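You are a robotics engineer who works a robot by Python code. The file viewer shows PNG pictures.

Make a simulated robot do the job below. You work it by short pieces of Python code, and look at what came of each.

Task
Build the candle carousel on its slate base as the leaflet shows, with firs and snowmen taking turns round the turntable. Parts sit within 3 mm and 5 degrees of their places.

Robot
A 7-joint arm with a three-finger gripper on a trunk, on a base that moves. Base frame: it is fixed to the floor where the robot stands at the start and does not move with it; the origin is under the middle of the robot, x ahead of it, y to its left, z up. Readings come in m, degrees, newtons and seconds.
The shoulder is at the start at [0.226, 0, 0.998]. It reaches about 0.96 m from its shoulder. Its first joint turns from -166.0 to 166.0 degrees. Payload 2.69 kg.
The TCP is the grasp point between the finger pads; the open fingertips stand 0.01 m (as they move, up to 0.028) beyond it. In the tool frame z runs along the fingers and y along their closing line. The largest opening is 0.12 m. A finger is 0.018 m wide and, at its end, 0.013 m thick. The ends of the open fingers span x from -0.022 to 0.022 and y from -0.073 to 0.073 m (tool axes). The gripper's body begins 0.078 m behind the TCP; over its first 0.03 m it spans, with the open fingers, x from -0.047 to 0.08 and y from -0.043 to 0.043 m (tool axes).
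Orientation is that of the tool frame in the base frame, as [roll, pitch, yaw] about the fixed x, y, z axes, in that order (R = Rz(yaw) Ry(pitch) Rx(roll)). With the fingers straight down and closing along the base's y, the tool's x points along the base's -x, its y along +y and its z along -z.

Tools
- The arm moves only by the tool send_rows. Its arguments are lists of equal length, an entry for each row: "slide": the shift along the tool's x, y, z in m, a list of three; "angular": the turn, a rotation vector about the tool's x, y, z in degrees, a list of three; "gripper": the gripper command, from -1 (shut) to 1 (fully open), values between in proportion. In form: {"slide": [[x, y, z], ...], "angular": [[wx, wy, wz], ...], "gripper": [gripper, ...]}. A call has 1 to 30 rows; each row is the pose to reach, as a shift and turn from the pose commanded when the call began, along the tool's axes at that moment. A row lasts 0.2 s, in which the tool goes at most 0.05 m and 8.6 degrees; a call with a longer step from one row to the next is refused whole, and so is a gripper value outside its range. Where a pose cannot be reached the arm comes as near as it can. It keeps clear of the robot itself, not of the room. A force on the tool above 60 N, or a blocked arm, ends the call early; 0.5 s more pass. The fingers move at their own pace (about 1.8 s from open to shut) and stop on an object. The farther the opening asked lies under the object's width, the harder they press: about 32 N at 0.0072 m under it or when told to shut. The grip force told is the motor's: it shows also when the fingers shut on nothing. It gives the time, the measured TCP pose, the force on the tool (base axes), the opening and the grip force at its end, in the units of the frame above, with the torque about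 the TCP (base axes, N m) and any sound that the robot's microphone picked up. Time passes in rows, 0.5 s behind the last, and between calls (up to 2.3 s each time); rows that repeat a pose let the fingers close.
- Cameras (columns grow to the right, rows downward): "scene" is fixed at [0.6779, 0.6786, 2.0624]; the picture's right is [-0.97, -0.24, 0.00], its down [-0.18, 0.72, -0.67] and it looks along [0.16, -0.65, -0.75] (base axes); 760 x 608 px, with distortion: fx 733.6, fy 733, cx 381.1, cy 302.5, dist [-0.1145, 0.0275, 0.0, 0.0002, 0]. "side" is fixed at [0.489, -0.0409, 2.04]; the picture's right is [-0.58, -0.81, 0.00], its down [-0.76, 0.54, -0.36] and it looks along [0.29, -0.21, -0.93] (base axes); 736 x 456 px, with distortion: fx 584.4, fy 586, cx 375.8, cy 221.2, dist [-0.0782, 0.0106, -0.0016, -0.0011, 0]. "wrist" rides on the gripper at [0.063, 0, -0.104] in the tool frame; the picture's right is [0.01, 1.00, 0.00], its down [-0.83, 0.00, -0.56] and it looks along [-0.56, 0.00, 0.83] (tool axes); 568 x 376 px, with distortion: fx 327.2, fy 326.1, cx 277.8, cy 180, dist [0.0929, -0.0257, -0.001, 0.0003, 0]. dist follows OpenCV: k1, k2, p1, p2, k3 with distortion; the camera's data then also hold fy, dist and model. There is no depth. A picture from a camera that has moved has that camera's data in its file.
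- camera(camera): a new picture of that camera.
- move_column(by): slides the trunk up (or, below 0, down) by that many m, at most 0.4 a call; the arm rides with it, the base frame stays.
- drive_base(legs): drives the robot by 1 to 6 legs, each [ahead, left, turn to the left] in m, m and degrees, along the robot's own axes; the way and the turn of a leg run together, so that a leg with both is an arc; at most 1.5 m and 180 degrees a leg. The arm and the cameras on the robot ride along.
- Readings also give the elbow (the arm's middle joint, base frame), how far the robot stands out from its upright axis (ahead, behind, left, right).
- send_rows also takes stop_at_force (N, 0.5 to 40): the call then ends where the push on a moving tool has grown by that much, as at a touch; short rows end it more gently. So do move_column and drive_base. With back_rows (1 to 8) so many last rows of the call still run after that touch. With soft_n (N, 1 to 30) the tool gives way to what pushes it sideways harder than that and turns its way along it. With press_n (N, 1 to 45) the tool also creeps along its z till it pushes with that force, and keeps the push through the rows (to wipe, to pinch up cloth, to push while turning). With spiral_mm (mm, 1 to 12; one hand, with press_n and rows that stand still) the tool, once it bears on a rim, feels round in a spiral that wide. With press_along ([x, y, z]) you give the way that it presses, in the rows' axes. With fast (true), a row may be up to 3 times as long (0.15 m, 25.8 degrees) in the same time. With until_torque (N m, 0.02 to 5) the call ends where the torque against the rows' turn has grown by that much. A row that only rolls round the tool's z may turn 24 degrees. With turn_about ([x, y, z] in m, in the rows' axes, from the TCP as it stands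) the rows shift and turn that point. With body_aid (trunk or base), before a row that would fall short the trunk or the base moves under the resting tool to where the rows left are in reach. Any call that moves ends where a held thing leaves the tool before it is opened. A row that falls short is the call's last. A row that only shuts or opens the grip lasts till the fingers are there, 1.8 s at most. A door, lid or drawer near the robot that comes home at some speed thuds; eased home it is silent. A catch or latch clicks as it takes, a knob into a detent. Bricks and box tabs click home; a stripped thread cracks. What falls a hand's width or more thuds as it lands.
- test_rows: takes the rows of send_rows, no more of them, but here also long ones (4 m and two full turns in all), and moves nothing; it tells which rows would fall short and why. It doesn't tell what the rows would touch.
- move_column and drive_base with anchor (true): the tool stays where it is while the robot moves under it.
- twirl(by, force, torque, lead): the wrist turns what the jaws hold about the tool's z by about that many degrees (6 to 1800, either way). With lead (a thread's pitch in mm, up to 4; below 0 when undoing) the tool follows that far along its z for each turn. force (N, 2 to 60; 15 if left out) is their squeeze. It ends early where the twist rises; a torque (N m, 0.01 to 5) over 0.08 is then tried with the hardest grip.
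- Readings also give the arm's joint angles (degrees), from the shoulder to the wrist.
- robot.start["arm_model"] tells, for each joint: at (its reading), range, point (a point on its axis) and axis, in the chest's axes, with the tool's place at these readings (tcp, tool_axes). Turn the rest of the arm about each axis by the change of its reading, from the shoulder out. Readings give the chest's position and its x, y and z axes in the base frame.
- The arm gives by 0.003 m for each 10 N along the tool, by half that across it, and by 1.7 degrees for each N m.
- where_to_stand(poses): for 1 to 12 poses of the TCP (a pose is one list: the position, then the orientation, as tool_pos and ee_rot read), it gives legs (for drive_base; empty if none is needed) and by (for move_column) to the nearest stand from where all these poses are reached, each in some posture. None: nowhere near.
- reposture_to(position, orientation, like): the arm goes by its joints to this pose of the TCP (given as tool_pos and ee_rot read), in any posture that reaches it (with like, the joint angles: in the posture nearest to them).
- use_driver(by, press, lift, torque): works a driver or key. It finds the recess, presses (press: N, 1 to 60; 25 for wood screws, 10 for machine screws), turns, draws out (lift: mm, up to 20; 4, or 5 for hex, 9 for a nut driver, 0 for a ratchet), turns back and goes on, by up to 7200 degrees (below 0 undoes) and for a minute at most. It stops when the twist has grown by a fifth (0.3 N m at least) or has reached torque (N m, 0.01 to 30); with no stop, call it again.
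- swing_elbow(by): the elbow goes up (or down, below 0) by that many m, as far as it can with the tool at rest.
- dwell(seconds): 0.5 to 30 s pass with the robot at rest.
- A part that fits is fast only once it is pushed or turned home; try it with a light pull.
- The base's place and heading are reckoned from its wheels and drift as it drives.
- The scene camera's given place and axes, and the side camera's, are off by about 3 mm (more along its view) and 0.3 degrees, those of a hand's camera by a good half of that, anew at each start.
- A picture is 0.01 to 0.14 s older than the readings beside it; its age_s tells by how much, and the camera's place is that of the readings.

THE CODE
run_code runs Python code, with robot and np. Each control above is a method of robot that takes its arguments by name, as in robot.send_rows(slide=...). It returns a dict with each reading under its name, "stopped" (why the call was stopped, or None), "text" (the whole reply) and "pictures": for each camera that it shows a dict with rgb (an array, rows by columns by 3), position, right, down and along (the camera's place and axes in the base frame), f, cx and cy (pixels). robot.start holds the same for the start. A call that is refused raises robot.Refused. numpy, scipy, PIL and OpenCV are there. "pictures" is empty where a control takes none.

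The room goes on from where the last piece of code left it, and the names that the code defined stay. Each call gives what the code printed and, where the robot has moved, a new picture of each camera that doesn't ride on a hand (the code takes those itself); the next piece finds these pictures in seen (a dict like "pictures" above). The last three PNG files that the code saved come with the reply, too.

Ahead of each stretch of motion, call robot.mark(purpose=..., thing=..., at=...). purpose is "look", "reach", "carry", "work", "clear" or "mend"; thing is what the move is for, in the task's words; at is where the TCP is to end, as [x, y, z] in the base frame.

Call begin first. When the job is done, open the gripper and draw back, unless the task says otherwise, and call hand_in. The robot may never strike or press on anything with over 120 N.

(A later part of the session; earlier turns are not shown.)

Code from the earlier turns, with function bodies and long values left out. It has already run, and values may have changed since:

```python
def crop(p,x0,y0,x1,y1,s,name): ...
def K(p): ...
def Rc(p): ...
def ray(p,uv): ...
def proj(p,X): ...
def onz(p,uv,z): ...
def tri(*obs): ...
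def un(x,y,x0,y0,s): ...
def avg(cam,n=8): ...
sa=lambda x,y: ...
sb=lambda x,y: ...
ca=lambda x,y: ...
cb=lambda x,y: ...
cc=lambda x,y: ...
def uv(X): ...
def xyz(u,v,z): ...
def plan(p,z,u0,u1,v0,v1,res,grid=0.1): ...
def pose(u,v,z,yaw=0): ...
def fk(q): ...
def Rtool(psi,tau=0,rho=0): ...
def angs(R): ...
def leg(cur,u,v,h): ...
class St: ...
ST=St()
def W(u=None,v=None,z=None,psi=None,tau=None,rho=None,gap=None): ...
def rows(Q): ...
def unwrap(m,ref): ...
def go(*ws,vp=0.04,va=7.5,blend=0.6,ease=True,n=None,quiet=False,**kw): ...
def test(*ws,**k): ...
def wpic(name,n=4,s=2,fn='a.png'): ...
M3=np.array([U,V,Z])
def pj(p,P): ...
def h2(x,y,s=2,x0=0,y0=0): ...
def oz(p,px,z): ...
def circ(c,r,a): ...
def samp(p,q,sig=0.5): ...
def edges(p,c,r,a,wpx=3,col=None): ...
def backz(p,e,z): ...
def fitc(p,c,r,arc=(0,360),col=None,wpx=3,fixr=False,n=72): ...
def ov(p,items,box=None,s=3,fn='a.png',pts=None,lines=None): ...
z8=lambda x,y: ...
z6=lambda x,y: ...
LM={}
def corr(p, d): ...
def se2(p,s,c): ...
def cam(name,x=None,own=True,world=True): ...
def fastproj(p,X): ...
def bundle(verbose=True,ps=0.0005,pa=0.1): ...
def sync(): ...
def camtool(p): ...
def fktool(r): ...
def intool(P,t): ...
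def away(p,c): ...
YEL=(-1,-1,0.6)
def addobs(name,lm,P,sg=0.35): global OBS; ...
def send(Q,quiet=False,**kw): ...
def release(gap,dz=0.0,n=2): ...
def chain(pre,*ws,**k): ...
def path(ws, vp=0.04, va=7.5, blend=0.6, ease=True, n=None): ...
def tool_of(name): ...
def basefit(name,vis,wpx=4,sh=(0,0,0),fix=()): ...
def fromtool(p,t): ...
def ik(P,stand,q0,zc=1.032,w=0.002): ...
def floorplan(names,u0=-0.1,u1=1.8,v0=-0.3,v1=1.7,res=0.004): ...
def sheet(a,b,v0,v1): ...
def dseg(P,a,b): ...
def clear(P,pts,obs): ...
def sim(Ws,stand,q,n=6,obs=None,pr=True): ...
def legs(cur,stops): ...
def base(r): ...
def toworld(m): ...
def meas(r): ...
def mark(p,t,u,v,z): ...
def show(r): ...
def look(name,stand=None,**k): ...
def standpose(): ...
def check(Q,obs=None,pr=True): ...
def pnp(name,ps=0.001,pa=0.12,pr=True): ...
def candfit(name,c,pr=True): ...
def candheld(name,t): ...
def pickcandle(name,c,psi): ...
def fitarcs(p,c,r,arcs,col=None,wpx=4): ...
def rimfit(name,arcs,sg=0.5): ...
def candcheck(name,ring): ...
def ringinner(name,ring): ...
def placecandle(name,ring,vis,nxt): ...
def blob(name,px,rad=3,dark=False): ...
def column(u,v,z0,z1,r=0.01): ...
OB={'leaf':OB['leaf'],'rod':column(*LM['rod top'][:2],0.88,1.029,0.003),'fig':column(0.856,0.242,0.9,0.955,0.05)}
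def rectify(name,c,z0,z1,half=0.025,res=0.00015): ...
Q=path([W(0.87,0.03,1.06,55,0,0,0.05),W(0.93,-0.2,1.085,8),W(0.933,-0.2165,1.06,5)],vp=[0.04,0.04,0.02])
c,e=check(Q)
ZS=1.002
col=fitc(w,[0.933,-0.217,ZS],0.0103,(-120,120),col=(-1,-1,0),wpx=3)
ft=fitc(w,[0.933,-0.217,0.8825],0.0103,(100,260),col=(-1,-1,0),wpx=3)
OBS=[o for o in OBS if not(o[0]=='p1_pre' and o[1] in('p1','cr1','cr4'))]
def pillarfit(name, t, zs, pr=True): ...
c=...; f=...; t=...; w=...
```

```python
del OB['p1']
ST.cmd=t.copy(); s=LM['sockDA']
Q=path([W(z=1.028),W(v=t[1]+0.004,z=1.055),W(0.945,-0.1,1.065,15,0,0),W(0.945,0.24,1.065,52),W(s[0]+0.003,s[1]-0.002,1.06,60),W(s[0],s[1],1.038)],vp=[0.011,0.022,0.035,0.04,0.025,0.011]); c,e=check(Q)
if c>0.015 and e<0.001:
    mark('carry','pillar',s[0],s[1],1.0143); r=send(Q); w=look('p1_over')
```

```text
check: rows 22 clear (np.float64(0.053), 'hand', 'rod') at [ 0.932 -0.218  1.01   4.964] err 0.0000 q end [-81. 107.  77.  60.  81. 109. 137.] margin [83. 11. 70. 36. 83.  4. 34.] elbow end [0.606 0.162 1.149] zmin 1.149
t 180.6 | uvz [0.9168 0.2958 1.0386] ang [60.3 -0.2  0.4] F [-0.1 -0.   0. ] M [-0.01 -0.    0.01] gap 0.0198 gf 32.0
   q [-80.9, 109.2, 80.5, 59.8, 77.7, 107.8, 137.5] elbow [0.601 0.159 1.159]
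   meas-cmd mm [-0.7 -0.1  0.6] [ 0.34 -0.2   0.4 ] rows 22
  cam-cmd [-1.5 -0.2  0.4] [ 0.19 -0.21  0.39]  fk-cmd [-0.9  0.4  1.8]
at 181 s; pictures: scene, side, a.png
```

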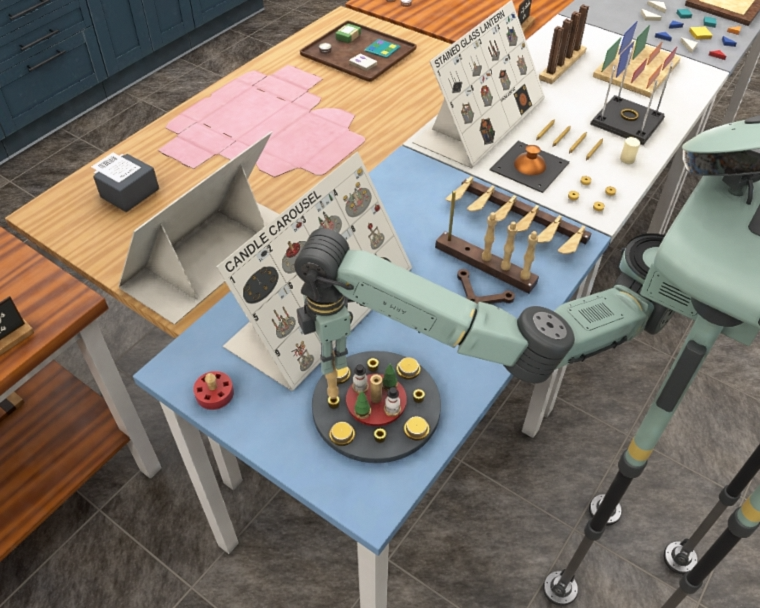

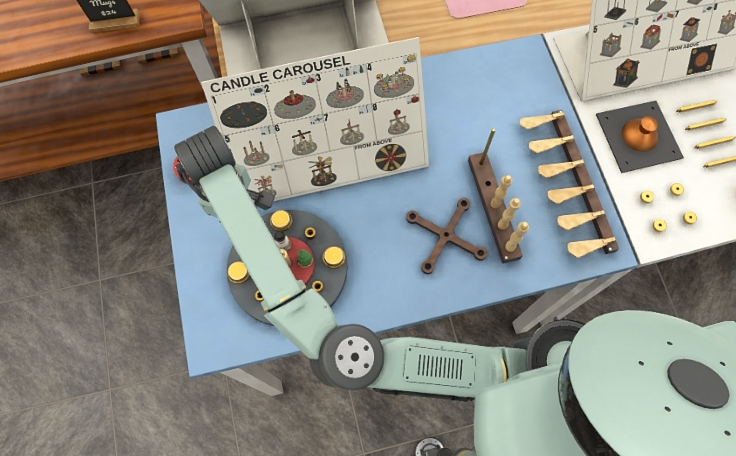

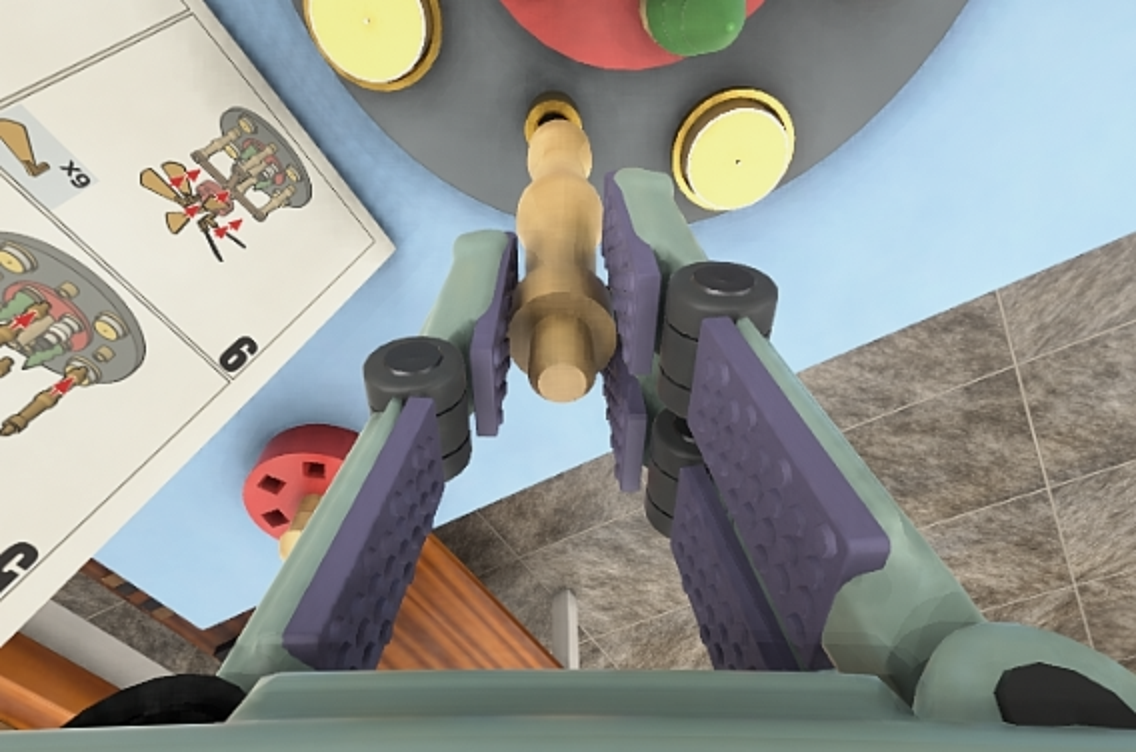

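```python
RS=0.0072
def sockfit(name,lm,span=75):
    w=cam(name); a=away(w,LM[lm])+180
    o=fitc(w,LM[lm],0.0105,(a-span,a+span),col=YEL,fixr=True,wpx=3)
    print('  socket',((o[0]-LM[lm])*1000).round(1),round(o[2],2)); return o[0]
s_=sockfit('p1_over','sockDA'); addobs('p1_over','sockDA',s_,0.3)
basefit('p1_over',[('ringA',(-20,110)),('ringD',(-30,20))],wpx=3)
OBS+=[('p1_over','leafBL',h2(397,249),1.0)]
t=pnp('p1_over'); w=cam('p1_over'); s_=sockfit('p1_over','sockDA')
ft=fitc(w,fromtool(np.array([-0.0013,0.0009,0.1222]),t),0.0105,(t[3]+110,t[3]+250),wpx=2,fixr=True,col=(-1,-1,-1)); print(ft[:3],intool(ft[0],t))
ov(w,[(s_,0.0105),(s_,0.0072),ft[:2]],box=(245,30,315,110),s=12)
```

```text
socket [-1.1 -0.2  0. ] 0.08
  ringA [-1.4 -0.1] 23.3 0.08 59;  ringD [-1.1 -0.4] 23.3 0.09 72;
  pnp [-0.7  0.6 -0. ] [ 0.03  0.06 -0.01] rms 0.58 tool [ 0.917   0.2958  1.0387 60.1497 -0.1814  0.3416]
  socket [ 0. -0.  0.] 0.09
(array([0.9161, 0.2974, 0.9165]), 0.0105, 0.07752520229011278) [-0.0013  0.0008  0.1222]
at 181 s; pictures: a.png
```

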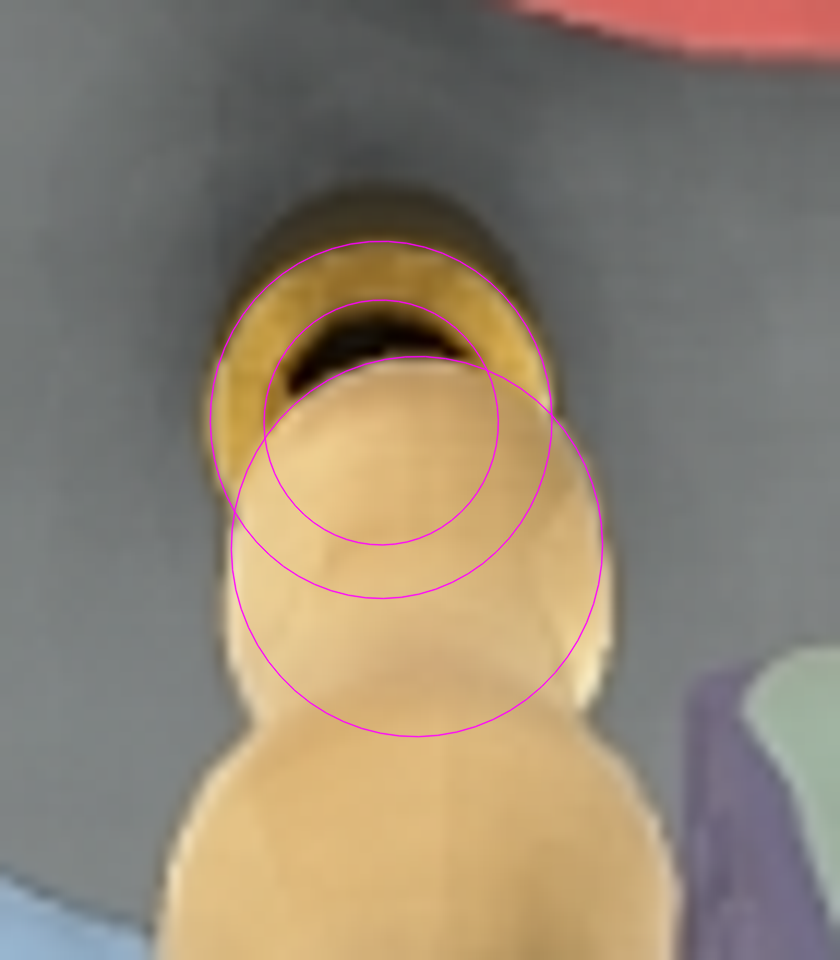

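```python
d=(s_-ft[0])[:2]; ST.cmd=t.copy(); zend=t[2]-(ft[0][2]-s_[2]); print(d,zend)
r=go(W(t[0]+d[0],t[1]+d[1],t[2]-0.006),W(z=zend-0.005),vp=0.003,blend=0,ease=False,stop_at_force=8)
w=look('p1_down',fn=None); crop(w,200,10,380,210,5,'a.png')
```

```text
[ 0.0013 -0.0015] 1.0144488802785063
t 183.4 | uvz [0.917  0.2935 1.0142] ang [60.3 -0.1  0.4] F [0.3 0.2 2.2] M [ 0.03 -0.04  0.  ] gap 0.0198 gf 32.0
   q [-82.2, 107.2, 81.1, 63.4, 78.4, 105.7, 135.9] elbow [0.597 0.162 1.144]
   >> stopped in row 10: the force on the tool changed by as much 
   meas-cmd mm [-1.3 -0.8  0. ] [0.19 0.08 0.06] rows 10
  cam-cmd [-0.7  0.8 -0.5] [0.12 0.09 0.1 ]  fk-cmd [-1.2  0.   0.6]
at 183 s; pictures: scene, side, a.png
```

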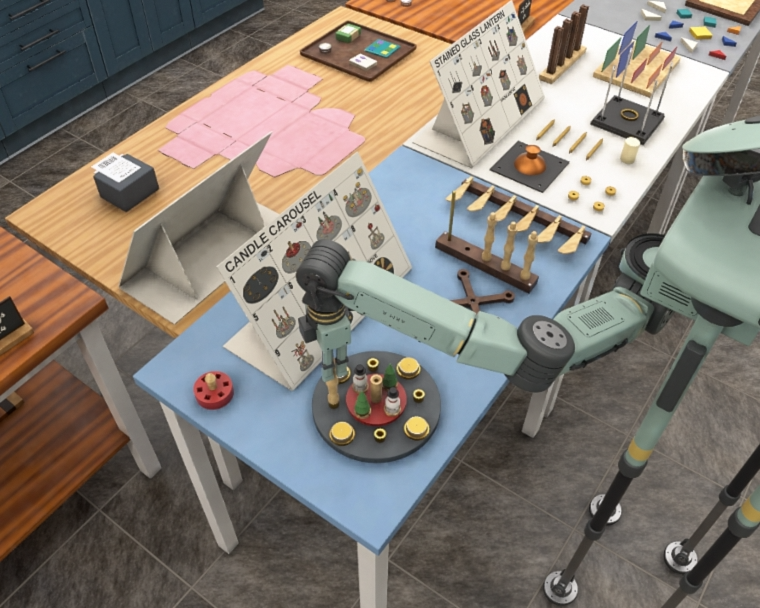

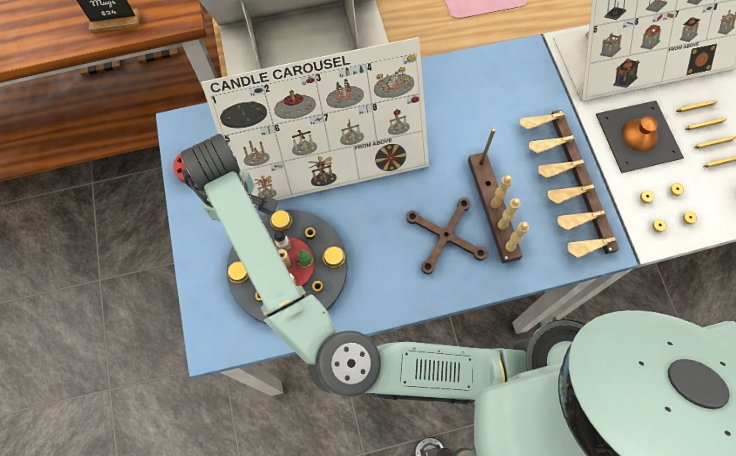

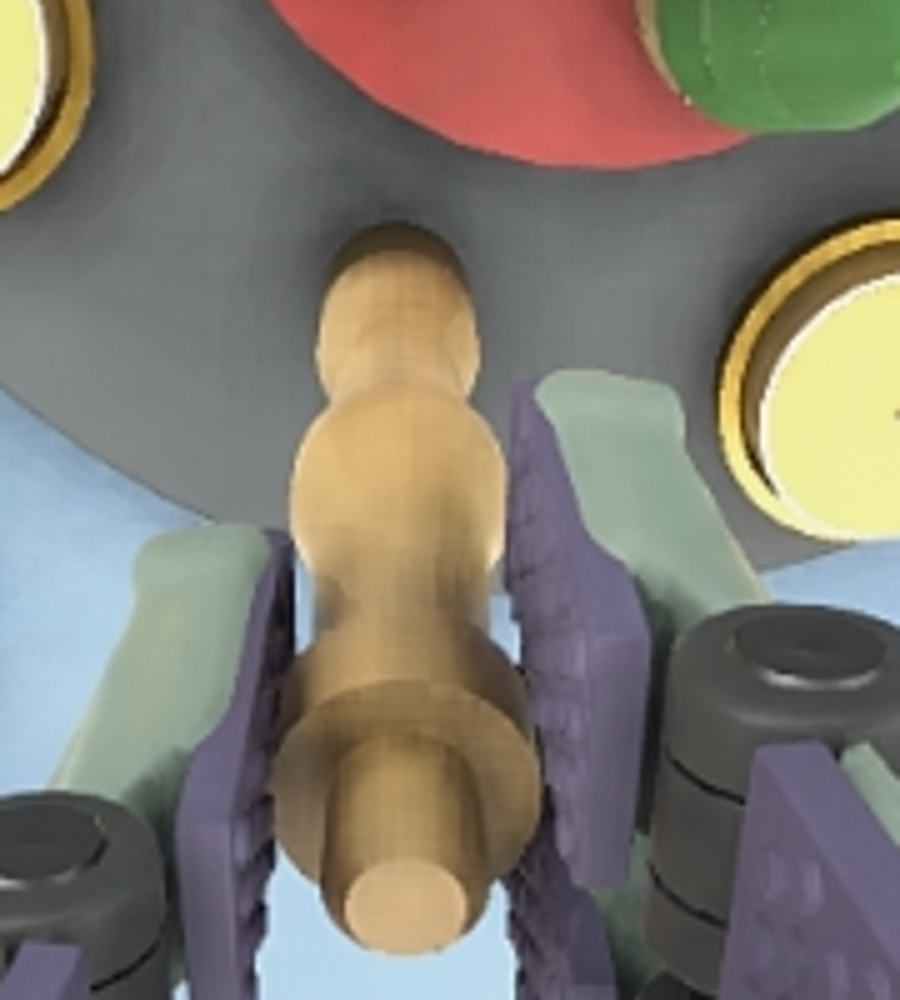

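```python
z0=ST.cmd[2]
mark('work','pillar',*LM['sockDA'][:2],z0)
r=go(W(z=z0-0.006),W(),n=3,blend=0,ease=False)
r=go(W(z=z0+0.002),n=3,blend=0,ease=False)
r2=robot.camera(camera='wrist')
w=look('p1_pull',fn=None); crop(w,200,10,380,210,5,'a.png')
```

```text
t 184.2 | uvz [0.9168 0.2934 1.0141] ang [60.2 -0.1  0.4] F [-1.1 -0.2 14.5] M [0.02 0.04 0.01] gap 0.0198 gf 31.5
   q [-82.2, 107.1, 81.1, 63.4, 78.5, 105.6, 135.8] elbow [0.598 0.165 1.145]
   meas-cmd mm [-1.5 -0.9  5.9] [0.09 0.08 0.06] rows 3
t 185.1 | uvz [0.9173 0.2949 1.0144] ang [60.2 -0.1  0.4] F [-1.   0.7  0.4] M [ 0.02 -0.03  0.02] gap 0.0198 gf 32.0
   q [-82.0, 107.3, 81.1, 63.0, 78.3, 105.9, 136.0] elbow [0.598 0.162 1.146]
   meas-cmd mm [-1.   0.6 -1.8] [0.09 0.08 0.06] rows 3
  cam-cmd [-0.7  0.3 -1.2] [ 0.03 -0.06  0.13]  fk-cmd [-0.6 -0.9 -0.5]
at 185 s; pictures: scene, side, a.png
```

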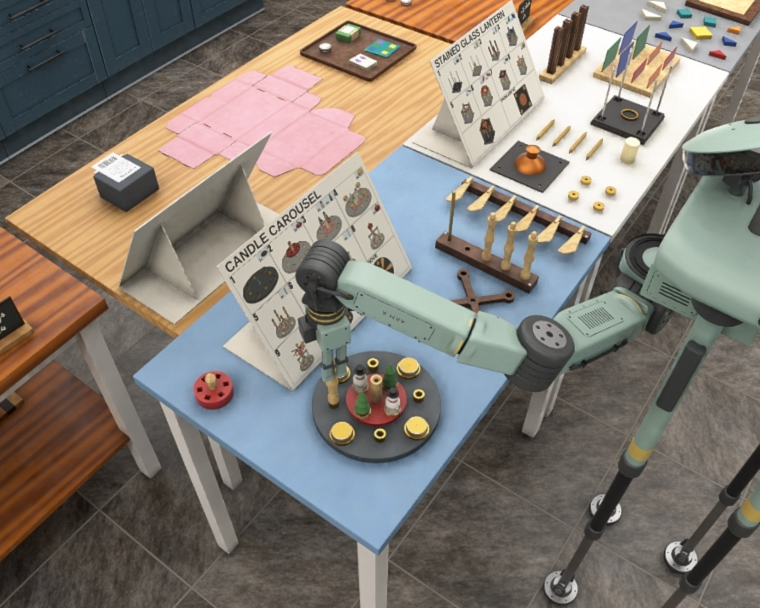

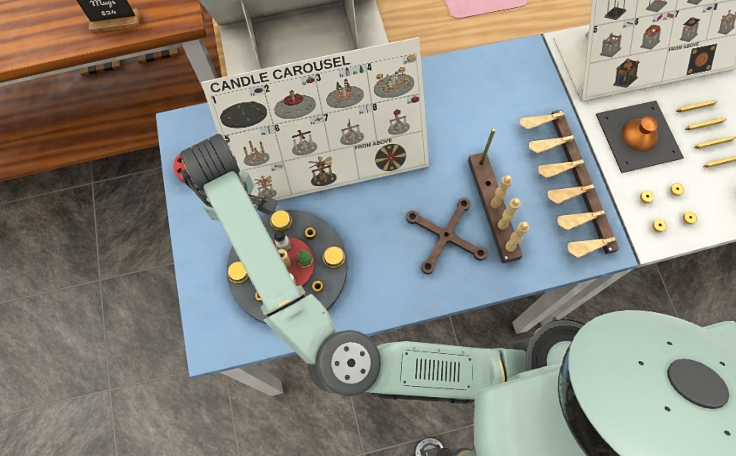

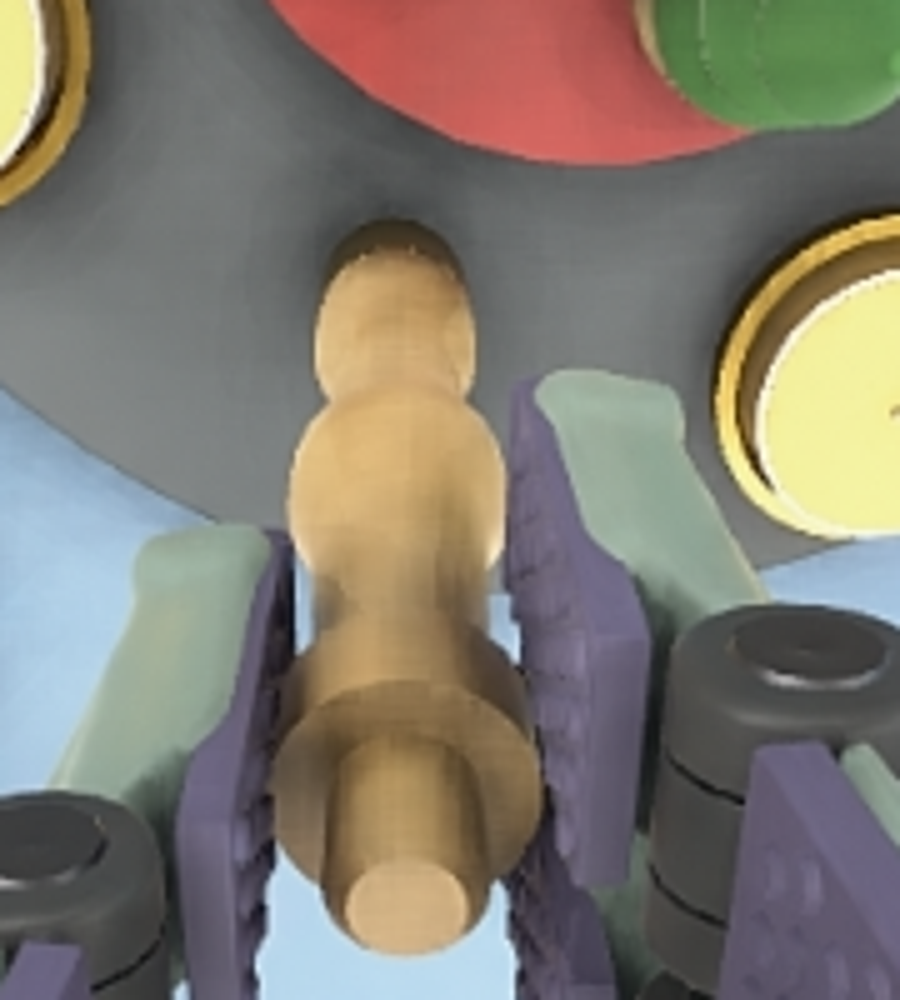

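```python
r=go(W(z=z0-0.0105),W(),n=5,blend=0,ease=False); print(r['text'][-200:])
r=go(W(z=z0+0.0045),n=5,blend=0,ease=False)
w=look('p1_pull2',fn=None); crop(w,200,10,380,210,5,'a.png')
```

```text
t 186.3 | uvz [0.917  0.2926 1.0124] ang [60.3  0.2  0.5] F [ 0.1  1.2 18.5] M [0.06 0.01 0.02] gap 0.0198 gf 32.2
   q [-82.3, 107.0, 81.1, 63.9, 78.6, 105.3, 135.6] elbow [0.596 0.167 1.148]
   meas-cmd mm [-1.3 -1.7  8.7] [0.19 0.38 0.16] rows 5
ng: [0.218, -0.2717, -19.9]
stands out: [0.678, 0.306, 0.51, 0.306]
chest position: [0.3351, -0.3135, 1.0351]
chest axes: [[0.9405, -0.3397, 0.0013], [0.3397, 0.9405, 0.0009], [-0.0016, -0.0004, 1.0]]
t 187.6 | uvz [0.9172 0.2931 1.0179] ang [60.2 -0.2  0.3] F [-0.4 -0.1 -0.8] M [-0.01 -0.04 -0.01] gap 0.0194 gf 31.8
   q [-82.0, 107.5, 81.0, 63.0, 78.2, 106.1, 136.0] elbow [0.596 0.164 1.151]
   meas-cmd mm [-1.2 -1.2 -0.8] [ 0.09 -0.02 -0.04] rows 5
  cam-cmd [-0.1 -0.7 -0.6] [ 0.1  -0.09  0.08]  fk-cmd [-1.5 -0.3 -0.5]
at 188 s; pictures: scene, side, a.png
```

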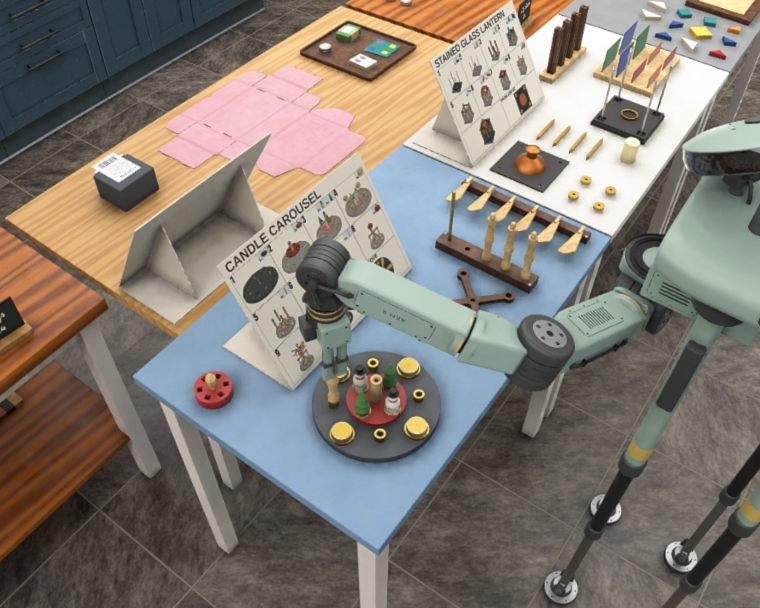

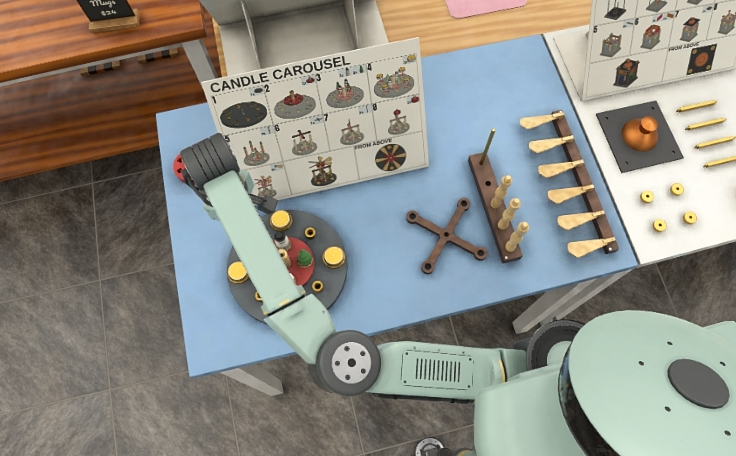

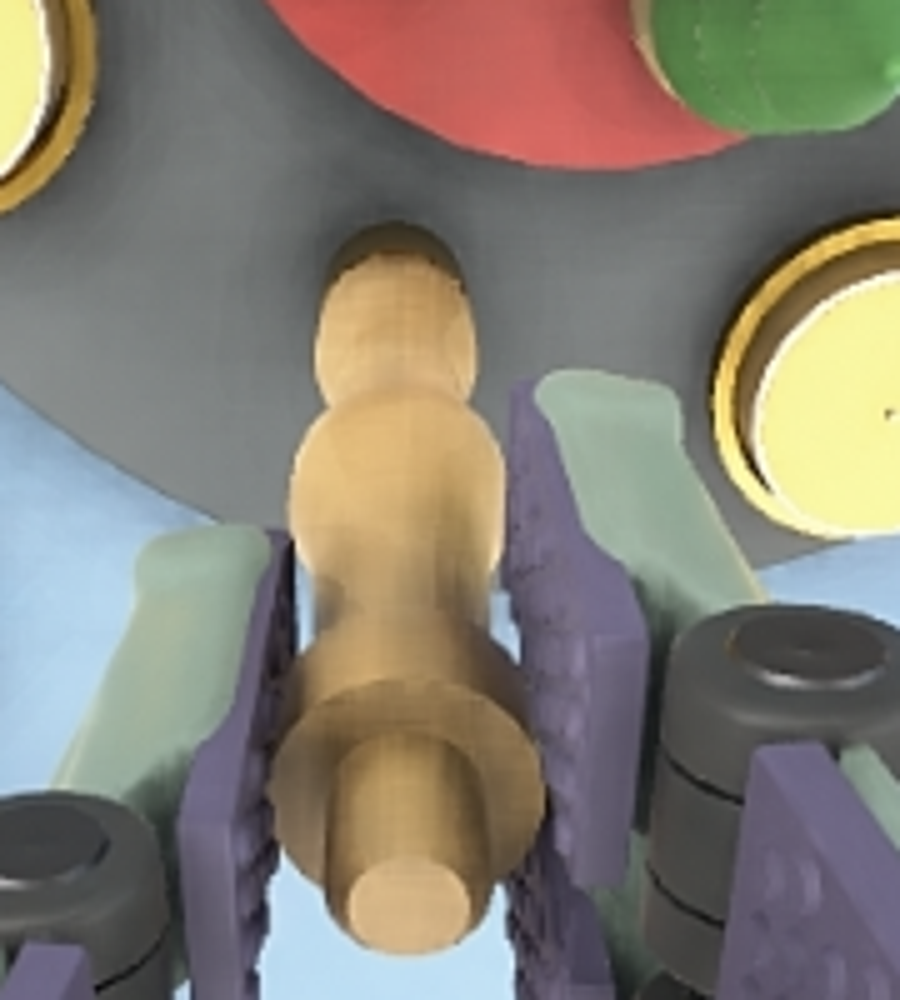

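```python
mark('carry','pillar',*LM['sockDA'][:2],1.012)
r=go(W(z=1.004),vp=0.003,blend=0,ease=False,stop_at_force=8)
w=look('p1_down2',fn=None); crop(w,200,10,380,210,5,'c.png')
mark('clear','pillar',*LM['sockDA'][:2],1.085)
send(chain(release(0.044,0,2),W(z=1.08),vp=0.022),quiet=True)
w=look('p1_after',fn='b.png')
OB['DA']=column(*LM['sockDA'][:2],0.89,1.027)
Q=path([W(0.92,0.2,1.095,50,0,0),W(0.885,-0.19,1.085,8),W(0.8836,-0.218,1.06,5)],vp=[0.04,0.04,0.02]); c,e=check(Q)
if c>0.015 and e<0.001:
    mark('reach','pillar',0.8836,-0.218,1.003); r=send(Q); w=look('p2_pre')
```

```text
t 189.0 | uvz [0.9168 0.294  1.0131] ang [60.3 -0.   0.4] F [-0.9  0.3  1.3] M [-0.04 -0.04  0.01] gap 0.0194 gf 31.6
   q [-82.2, 107.1, 81.1, 63.6, 78.4, 105.6, 135.7] elbow [0.596 0.164 1.146]
   >> stopped in row 5: the force on the tool changed by as much a
   meas-cmd mm [-1.5 -0.3 -0. ] [0.19 0.18 0.06] rows 5
  cam-cmd [-0.8 -0.9 -0.1] [-0.02  0.17  0.05]  fk-cmd [-0.9 -0.5  0.5]
  cam-cmd [-1.1  0.5 -1.5] [-0.    0.1   0.05]  fk-cmd [-1.5 -0.2 -0.1]
check: rows 16 clear (np.float64(0.103), 'hand', 'p2') at [ 0.884 -0.218  1.06   5.   ] err 0.0000 q end [-61. 119.  65. 114.  53.  98. 113.] margin [79.  4. 69. 33. 88.  4. 34.] elbow end [0.694 0.082 1.225] zmin 1.181
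t 194.9 | uvz [ 0.8824 -0.2167  1.0593] ang [ 5.1  0.3 -0.1] F [0.2 0.5 0.3] M [0.01 0.   0.  ] gap 0.0436 gf 0.0
   q [-59.1, 116.1, 63.4, 114.3, 55.1, 100.6, 110.2] elbow [0.705 0.087 1.21 ]
   meas-cmd mm [-1.2  1.3 -0.7] [ 0.14  0.3  -0.1 ] rows 16
  cam-cmd [-1.3  1.1 -0.3] [0.24 0.34 0.  ]  fk-cmd [-1.7  1.1  0.4]
at 195 s; pictures: scene, side, c.png, b.png, a.png
```

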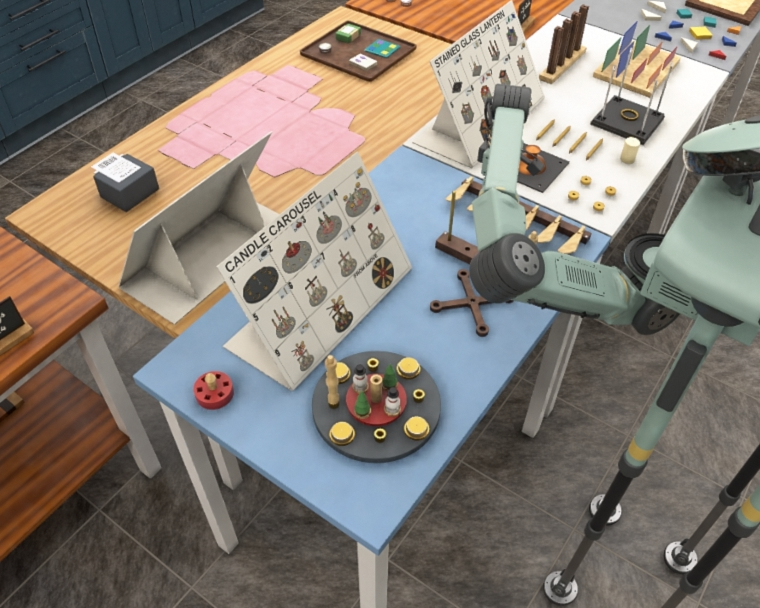

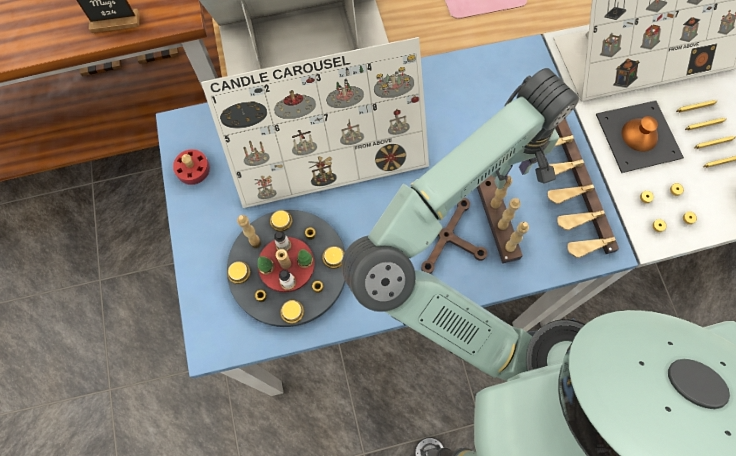

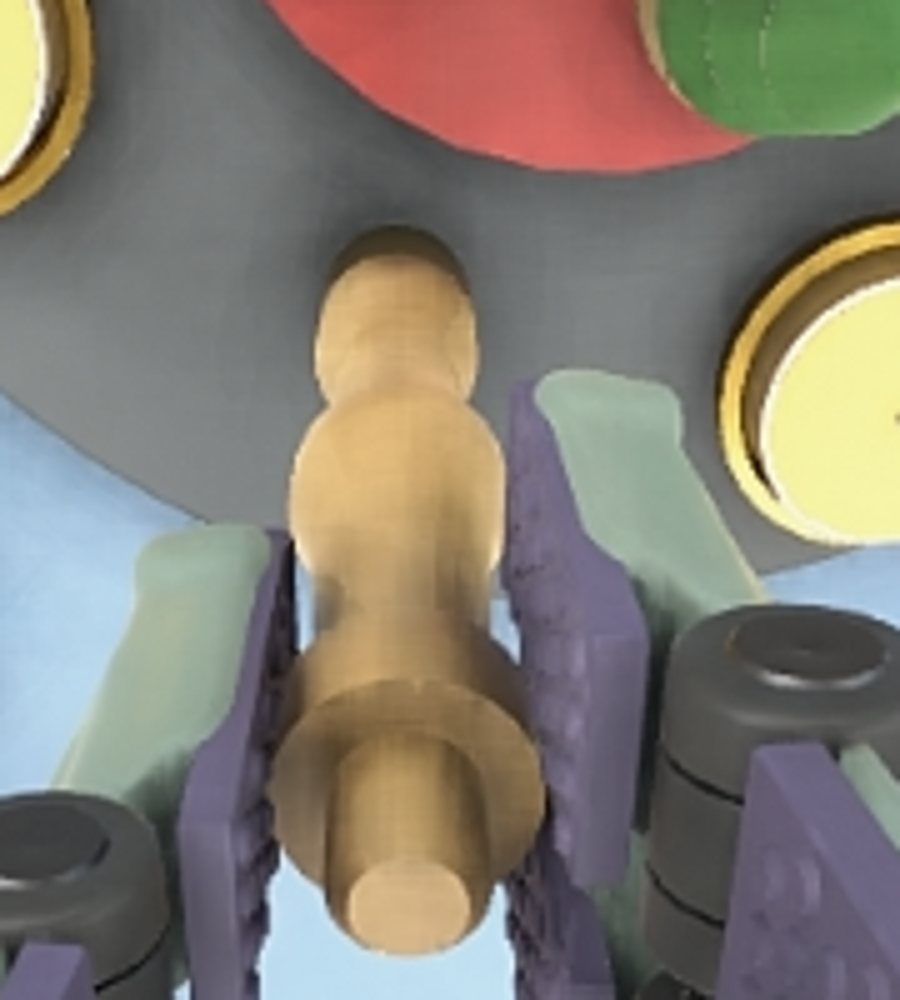

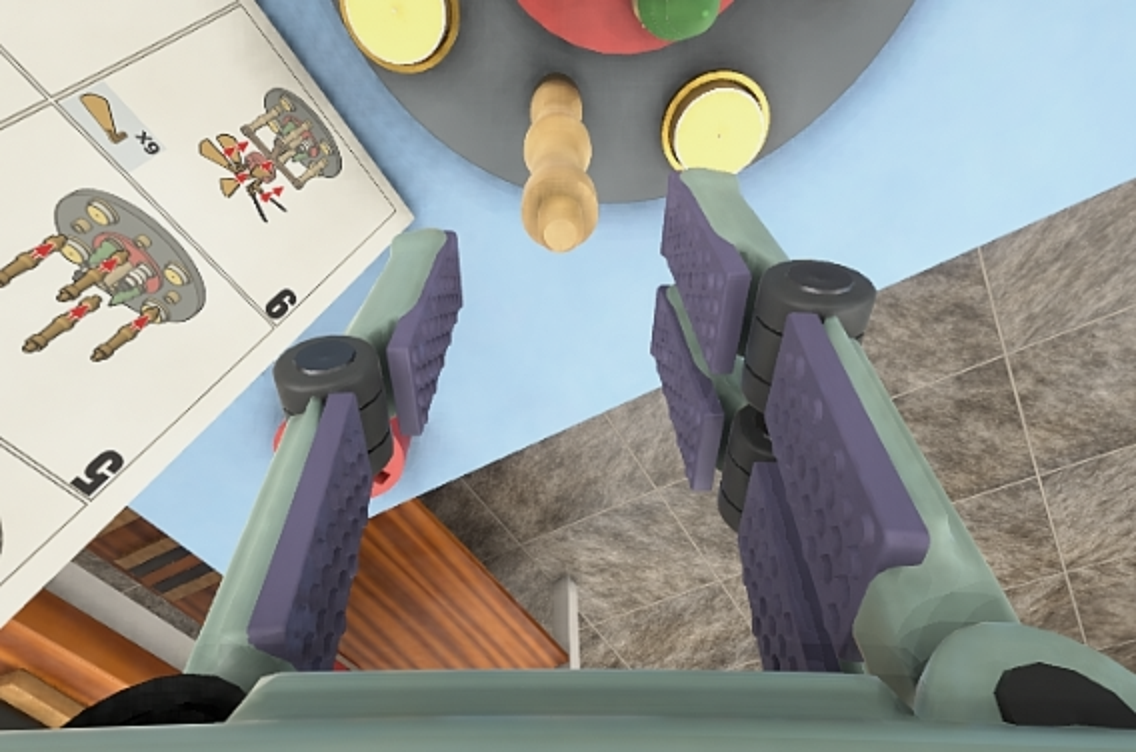

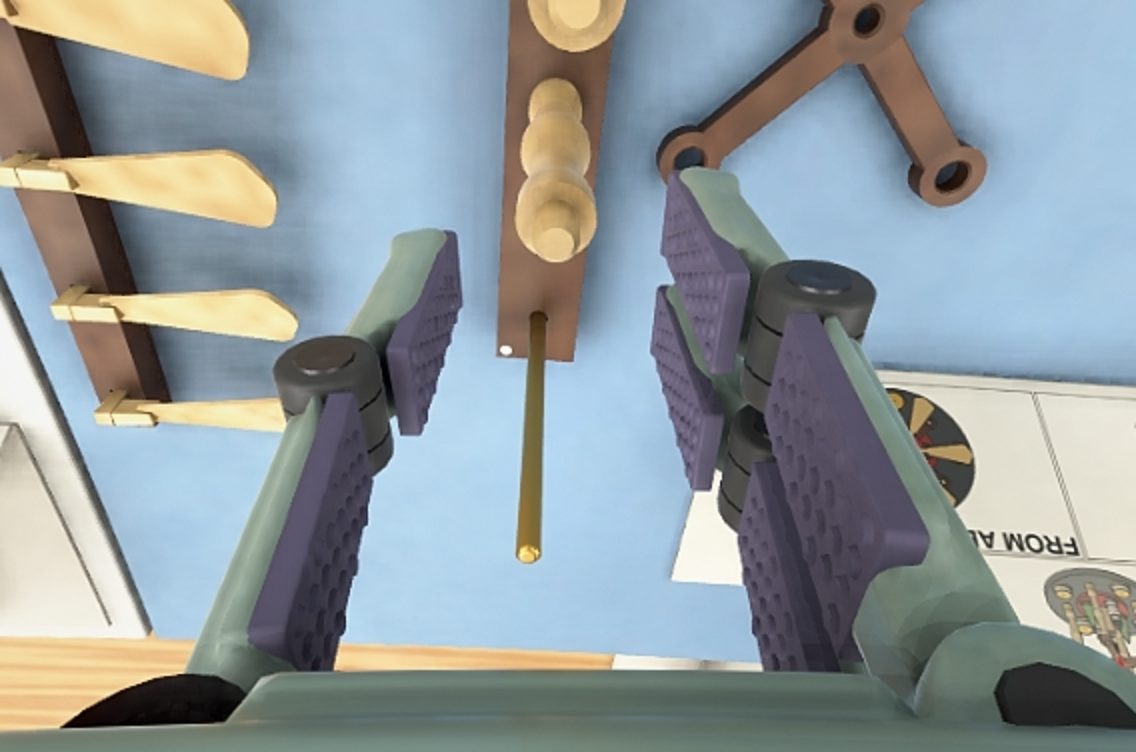

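```python
def pickpillar(n,u0):
    name=n+'_pre'; t=tool_of(name); w=cam(name)
    col=fitc(w,[u0,-0.218,ZS],0.0105,(-120,120),col=(-1,-1,0),wpx=4); ft=fitc(w,[*col[0][:2],0.8825],0.0105,(100,260),col=(-1,-1,0),wpx=3,fixr=True); print('collar',col[:3],'foot',ft[:3])
    if abs(col[1]-0.0105)>0.0005: return None
    c=(col[0]+ft[0])/2; ST.cmd=t.copy()
    r=go(W(c[0],c[1]-0.0003,1.04,5,0,0,0.042),W(z=1.0015),vp=0.012,quiet=True)
    w=look(n+'_at',fn=None); t=tool_of(n+'_at'); c,f=pillarfit(n+'_at',t,t[2]-ZS)
    if max(abs(intool(f,t)[:2]))>0.0035: return None
    r=go(W(gap=0.0),n=1); w=look(n+'_grip',fn='b.png'); t=tool_of(n+'_grip'); c,f=pillarfit(n+'_grip',t,t[2]-ZS)
    del OB[n]; ST.cmd=t.copy(); return intool(f,t)
def carrypillar(n,lm,via,psi,FT):
    t=ST.cmd.copy(); s=LM[lm]; off=M3@Rtool(psi)@FT; zs=s[2]-off[2]; x,y=s[0]-off[0],s[1]-off[1]
    ws=[W(z=1.028),W(v=t[1]+0.004,z=1.055)]+via+[W(x,y,zs+0.046,psi,0,0),W(z=zs+0.0235)]
    Q=path(ws,vp=[0.011,0.022]+[0.038]*len(via)+[0.028,0.011]); c,e=check(Q)
    if c>0.015 and e<0.001:
        mark('carry','pillar',x,y,zs); r=send(Q); w=look(n+'_over')
FT=pickpillar('p2',0.8836)
if FT is not None: carrypillar('p2','sockCD',[W(0.85,-0.1,1.065,20,0,0),W(0.765,0.13,1.065,50),W(0.765,0.28,1.065,67)],70,FT)
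```

```text
collar (array([ 0.883 , -0.2173,  1.002 ]), np.float64(0.010503505073506988), 0.07116959126547781) foot (array([ 0.8828, -0.2175,  0.8825]), 0.0105, 0.09189338537868558)
  cam-cmd [-0.2 -1.  -0.4] [-0.05 -0.25  0.12]  fk-cmd [0.1 0.1 0.8]
  collar [ 0.8826 -0.2185  1.002 ] 0.05 [ 0.0001  0.0003 -0.0009] foot [ 0.8828 -0.2187  0.8822] 0.08 [-0.0005 -0.0002  0.1189]
t 197.7 | uvz [ 0.8834 -0.2185  1.0011] ang [ 4.8 -0.4  0.2] F [ 0.4 -0.1  0.3] M [-0.01  0.01 -0.02] gap 0.0192 gf 28.9
   q [-58.9, 112.0, 68.9, 119.9, 60.2, 96.1, 108.7] elbow [0.715 0.093 1.183]
   >> mean force: [-0.04, -0.02, -0.31]
   meas-cmd mm [ 0.4 -0.8 -0.4] [-0.16 -0.4   0.2 ] rows 1
  cam-cmd [-0.2 -1.  -0.5] [-0.06 -0.23  0.11]  fk-cmd [-0.4  0.   0.5]
  collar [ 0.883  -0.2178  1.002 ] 0.1 [-0.0003  0.0008 -0.001 ] foot [ 0.8829 -0.2191  0.8822] 0.07 [-0.0006 -0.0007  0.1188]
check: rows 23 clear (np.float64(0.058), 'hand', 'p3') at [ 0.883 -0.219  1.007  4.941] err 0.0000 q end [-100.  103.   70.   79.   80.  112.  126.] margin [57. 10. 77. 27. 84.  0. 45.] elbow end [0.491 0.178 1.131] zmin 1.131
t 202.7 | uvz [0.8025 0.3027 1.034 ] ang [69.7 -0.1 -0.1] F [ 0.  -0.1 -0.3] M [-0.01 -0.01  0.  ] gap 0.0192 gf 31.7
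   q [-101.3, 110.0, 77.9, 79.1, 71.8, 104.9, 128.1] elbow [0.485 0.166 1.166]
   meas-cmd mm [ 1.8 -0.7 -0.6] [-0.26 -0.1  -0.1 ] rows 23
  cam-cmd [ 2.  -0.2 -0.5] [-0.35 -0.04 -0.14]  fk-cmd [ 1.3  0.6 -0.3]
at 203 s; pictures: scene, side, b.png, a.png
```

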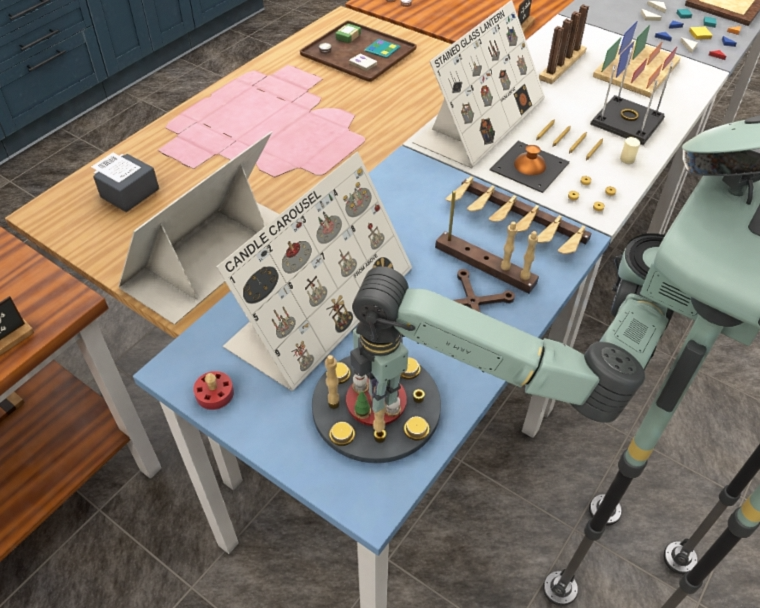

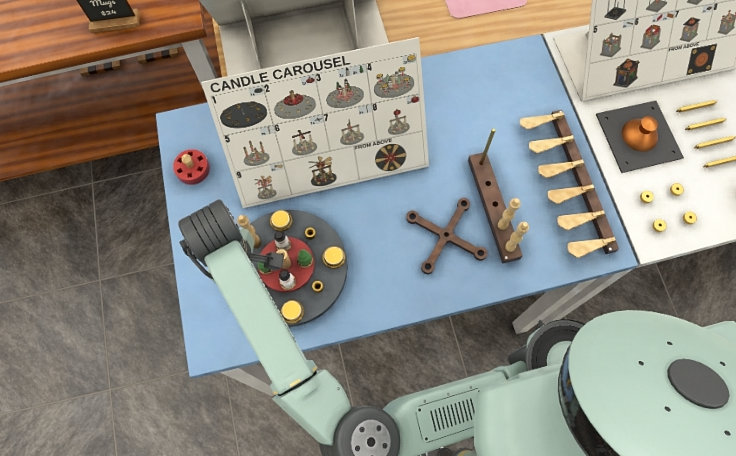

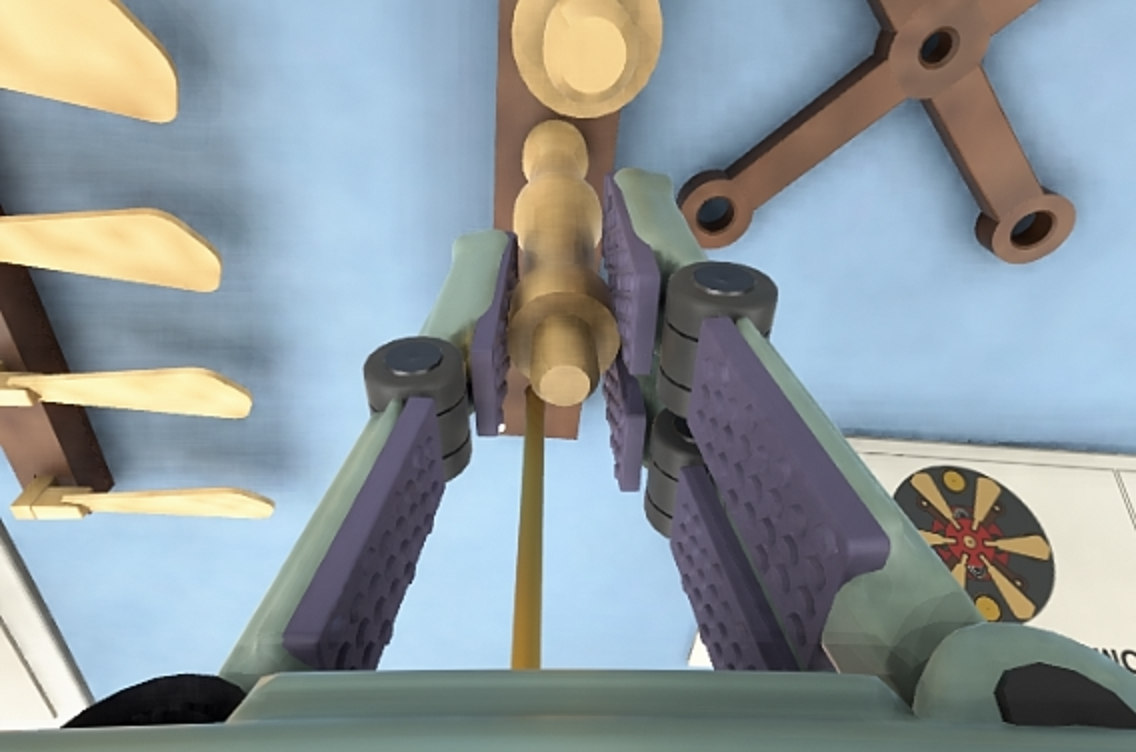

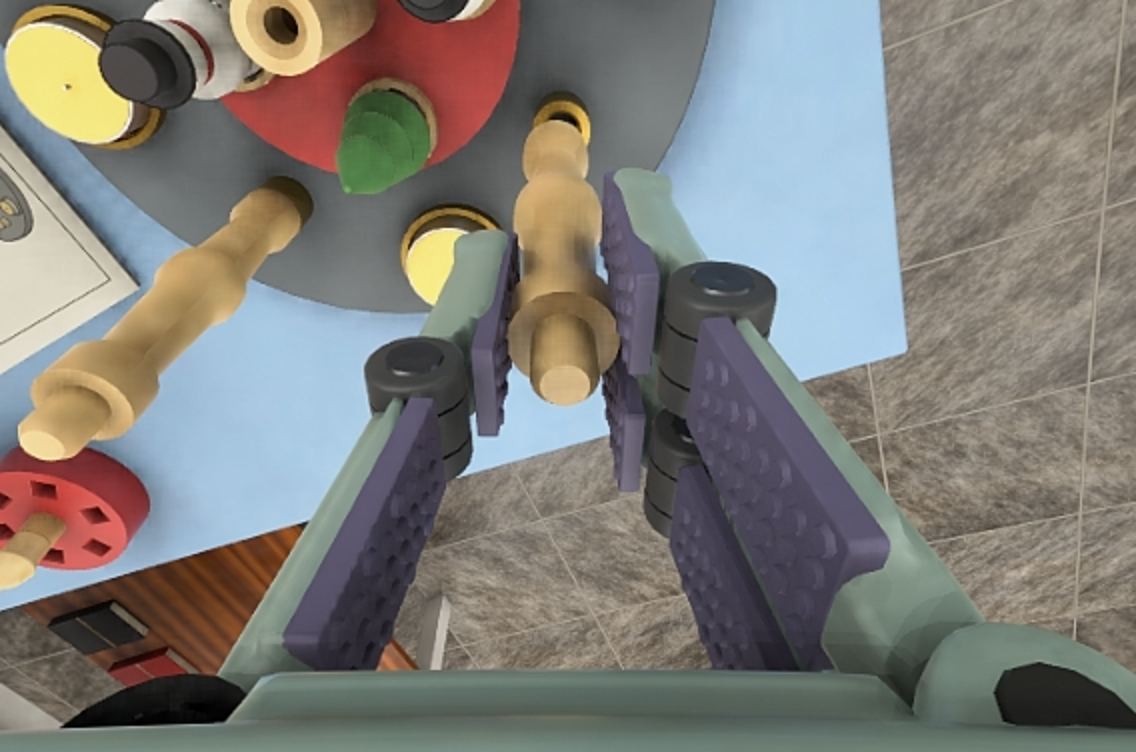

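```python
def placepillar(n,lm,FT):
    name=n+'_over'; s_=sockfit(name,lm); addobs(name,lm,s_,0.3); t=pnp(name); w=cam(name); s_=sockfit(name,lm)
    ft=fitc(w,fromtool(FT,t),0.0105,(t[3]+110,t[3]+250),wpx=3,fixr=True,col=(-1,-1,-1)); d=(s_-ft[0])[:2]; print('foot',intool(ft[0],t),round(ft[2],2),'d',d)
    ov(w,[(s_,0.0105),(s_,0.0072),ft[:2]],box=(245,30,315,110),s=7,fn='b.png')
    if np.linalg.norm(d)>0.005: return False
    ST.cmd=t.copy(); zend=t[2]-(ft[0][2]-s_[2]); print('expected',zend)
    r=go(W(t[0]+d[0],t[1]+d[1],t[2]-0.006),W(z=zend-0.006),vp=0.003,blend=0,ease=False,stop_at_force=10)
    w=look(n+'_down',fn=None); crop(w,200,10,380,210,4,'a.png'); return abs(w['ct'][2]-zend)<0.0025
ok=placepillar('p2','sockCD',FT); print(ok)
```

```text
socket [-0.1 -0.4  0. ] 0.08
  pnp [0.  0.3 0.1] [ 0.02 -0.   -0.  ] rms 0.01 tool [ 0.8028  0.3036  1.0341 69.6506 -0.0264 -0.1399]
  socket [-0. -0.  0.] 0.08
foot [-0.0007 -0.0006  0.1188] 0.08 d [-0.0023 -0.    ]
expected 1.0110719205945105
t 205.5 | uvz [0.8    0.3027 1.0113] ang [69.7 -0.1 -0. ] F [-0.1 -0.7  2.7] M [ 0.    0.04 -0.01] gap 0.0192 gf 31.9
   q [-102.2, 108.2, 78.8, 81.7, 73.0, 103.1, 127.3] elbow [0.476 0.17  1.15 ]
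   >> stopped in row 10: the force on the tool changed by as much 
   meas-cmd mm [-0.5 -0.9 -0. ] [ 0.09 -0.07  0.14] rows 10
  cam-cmd [0.7 0.3 0.8] [-0.04 -0.06  0.01]  fk-cmd [ 0.3 -0.1  0.4]
True
at 205 s; pictures: scene, side, b.png, a.png
```

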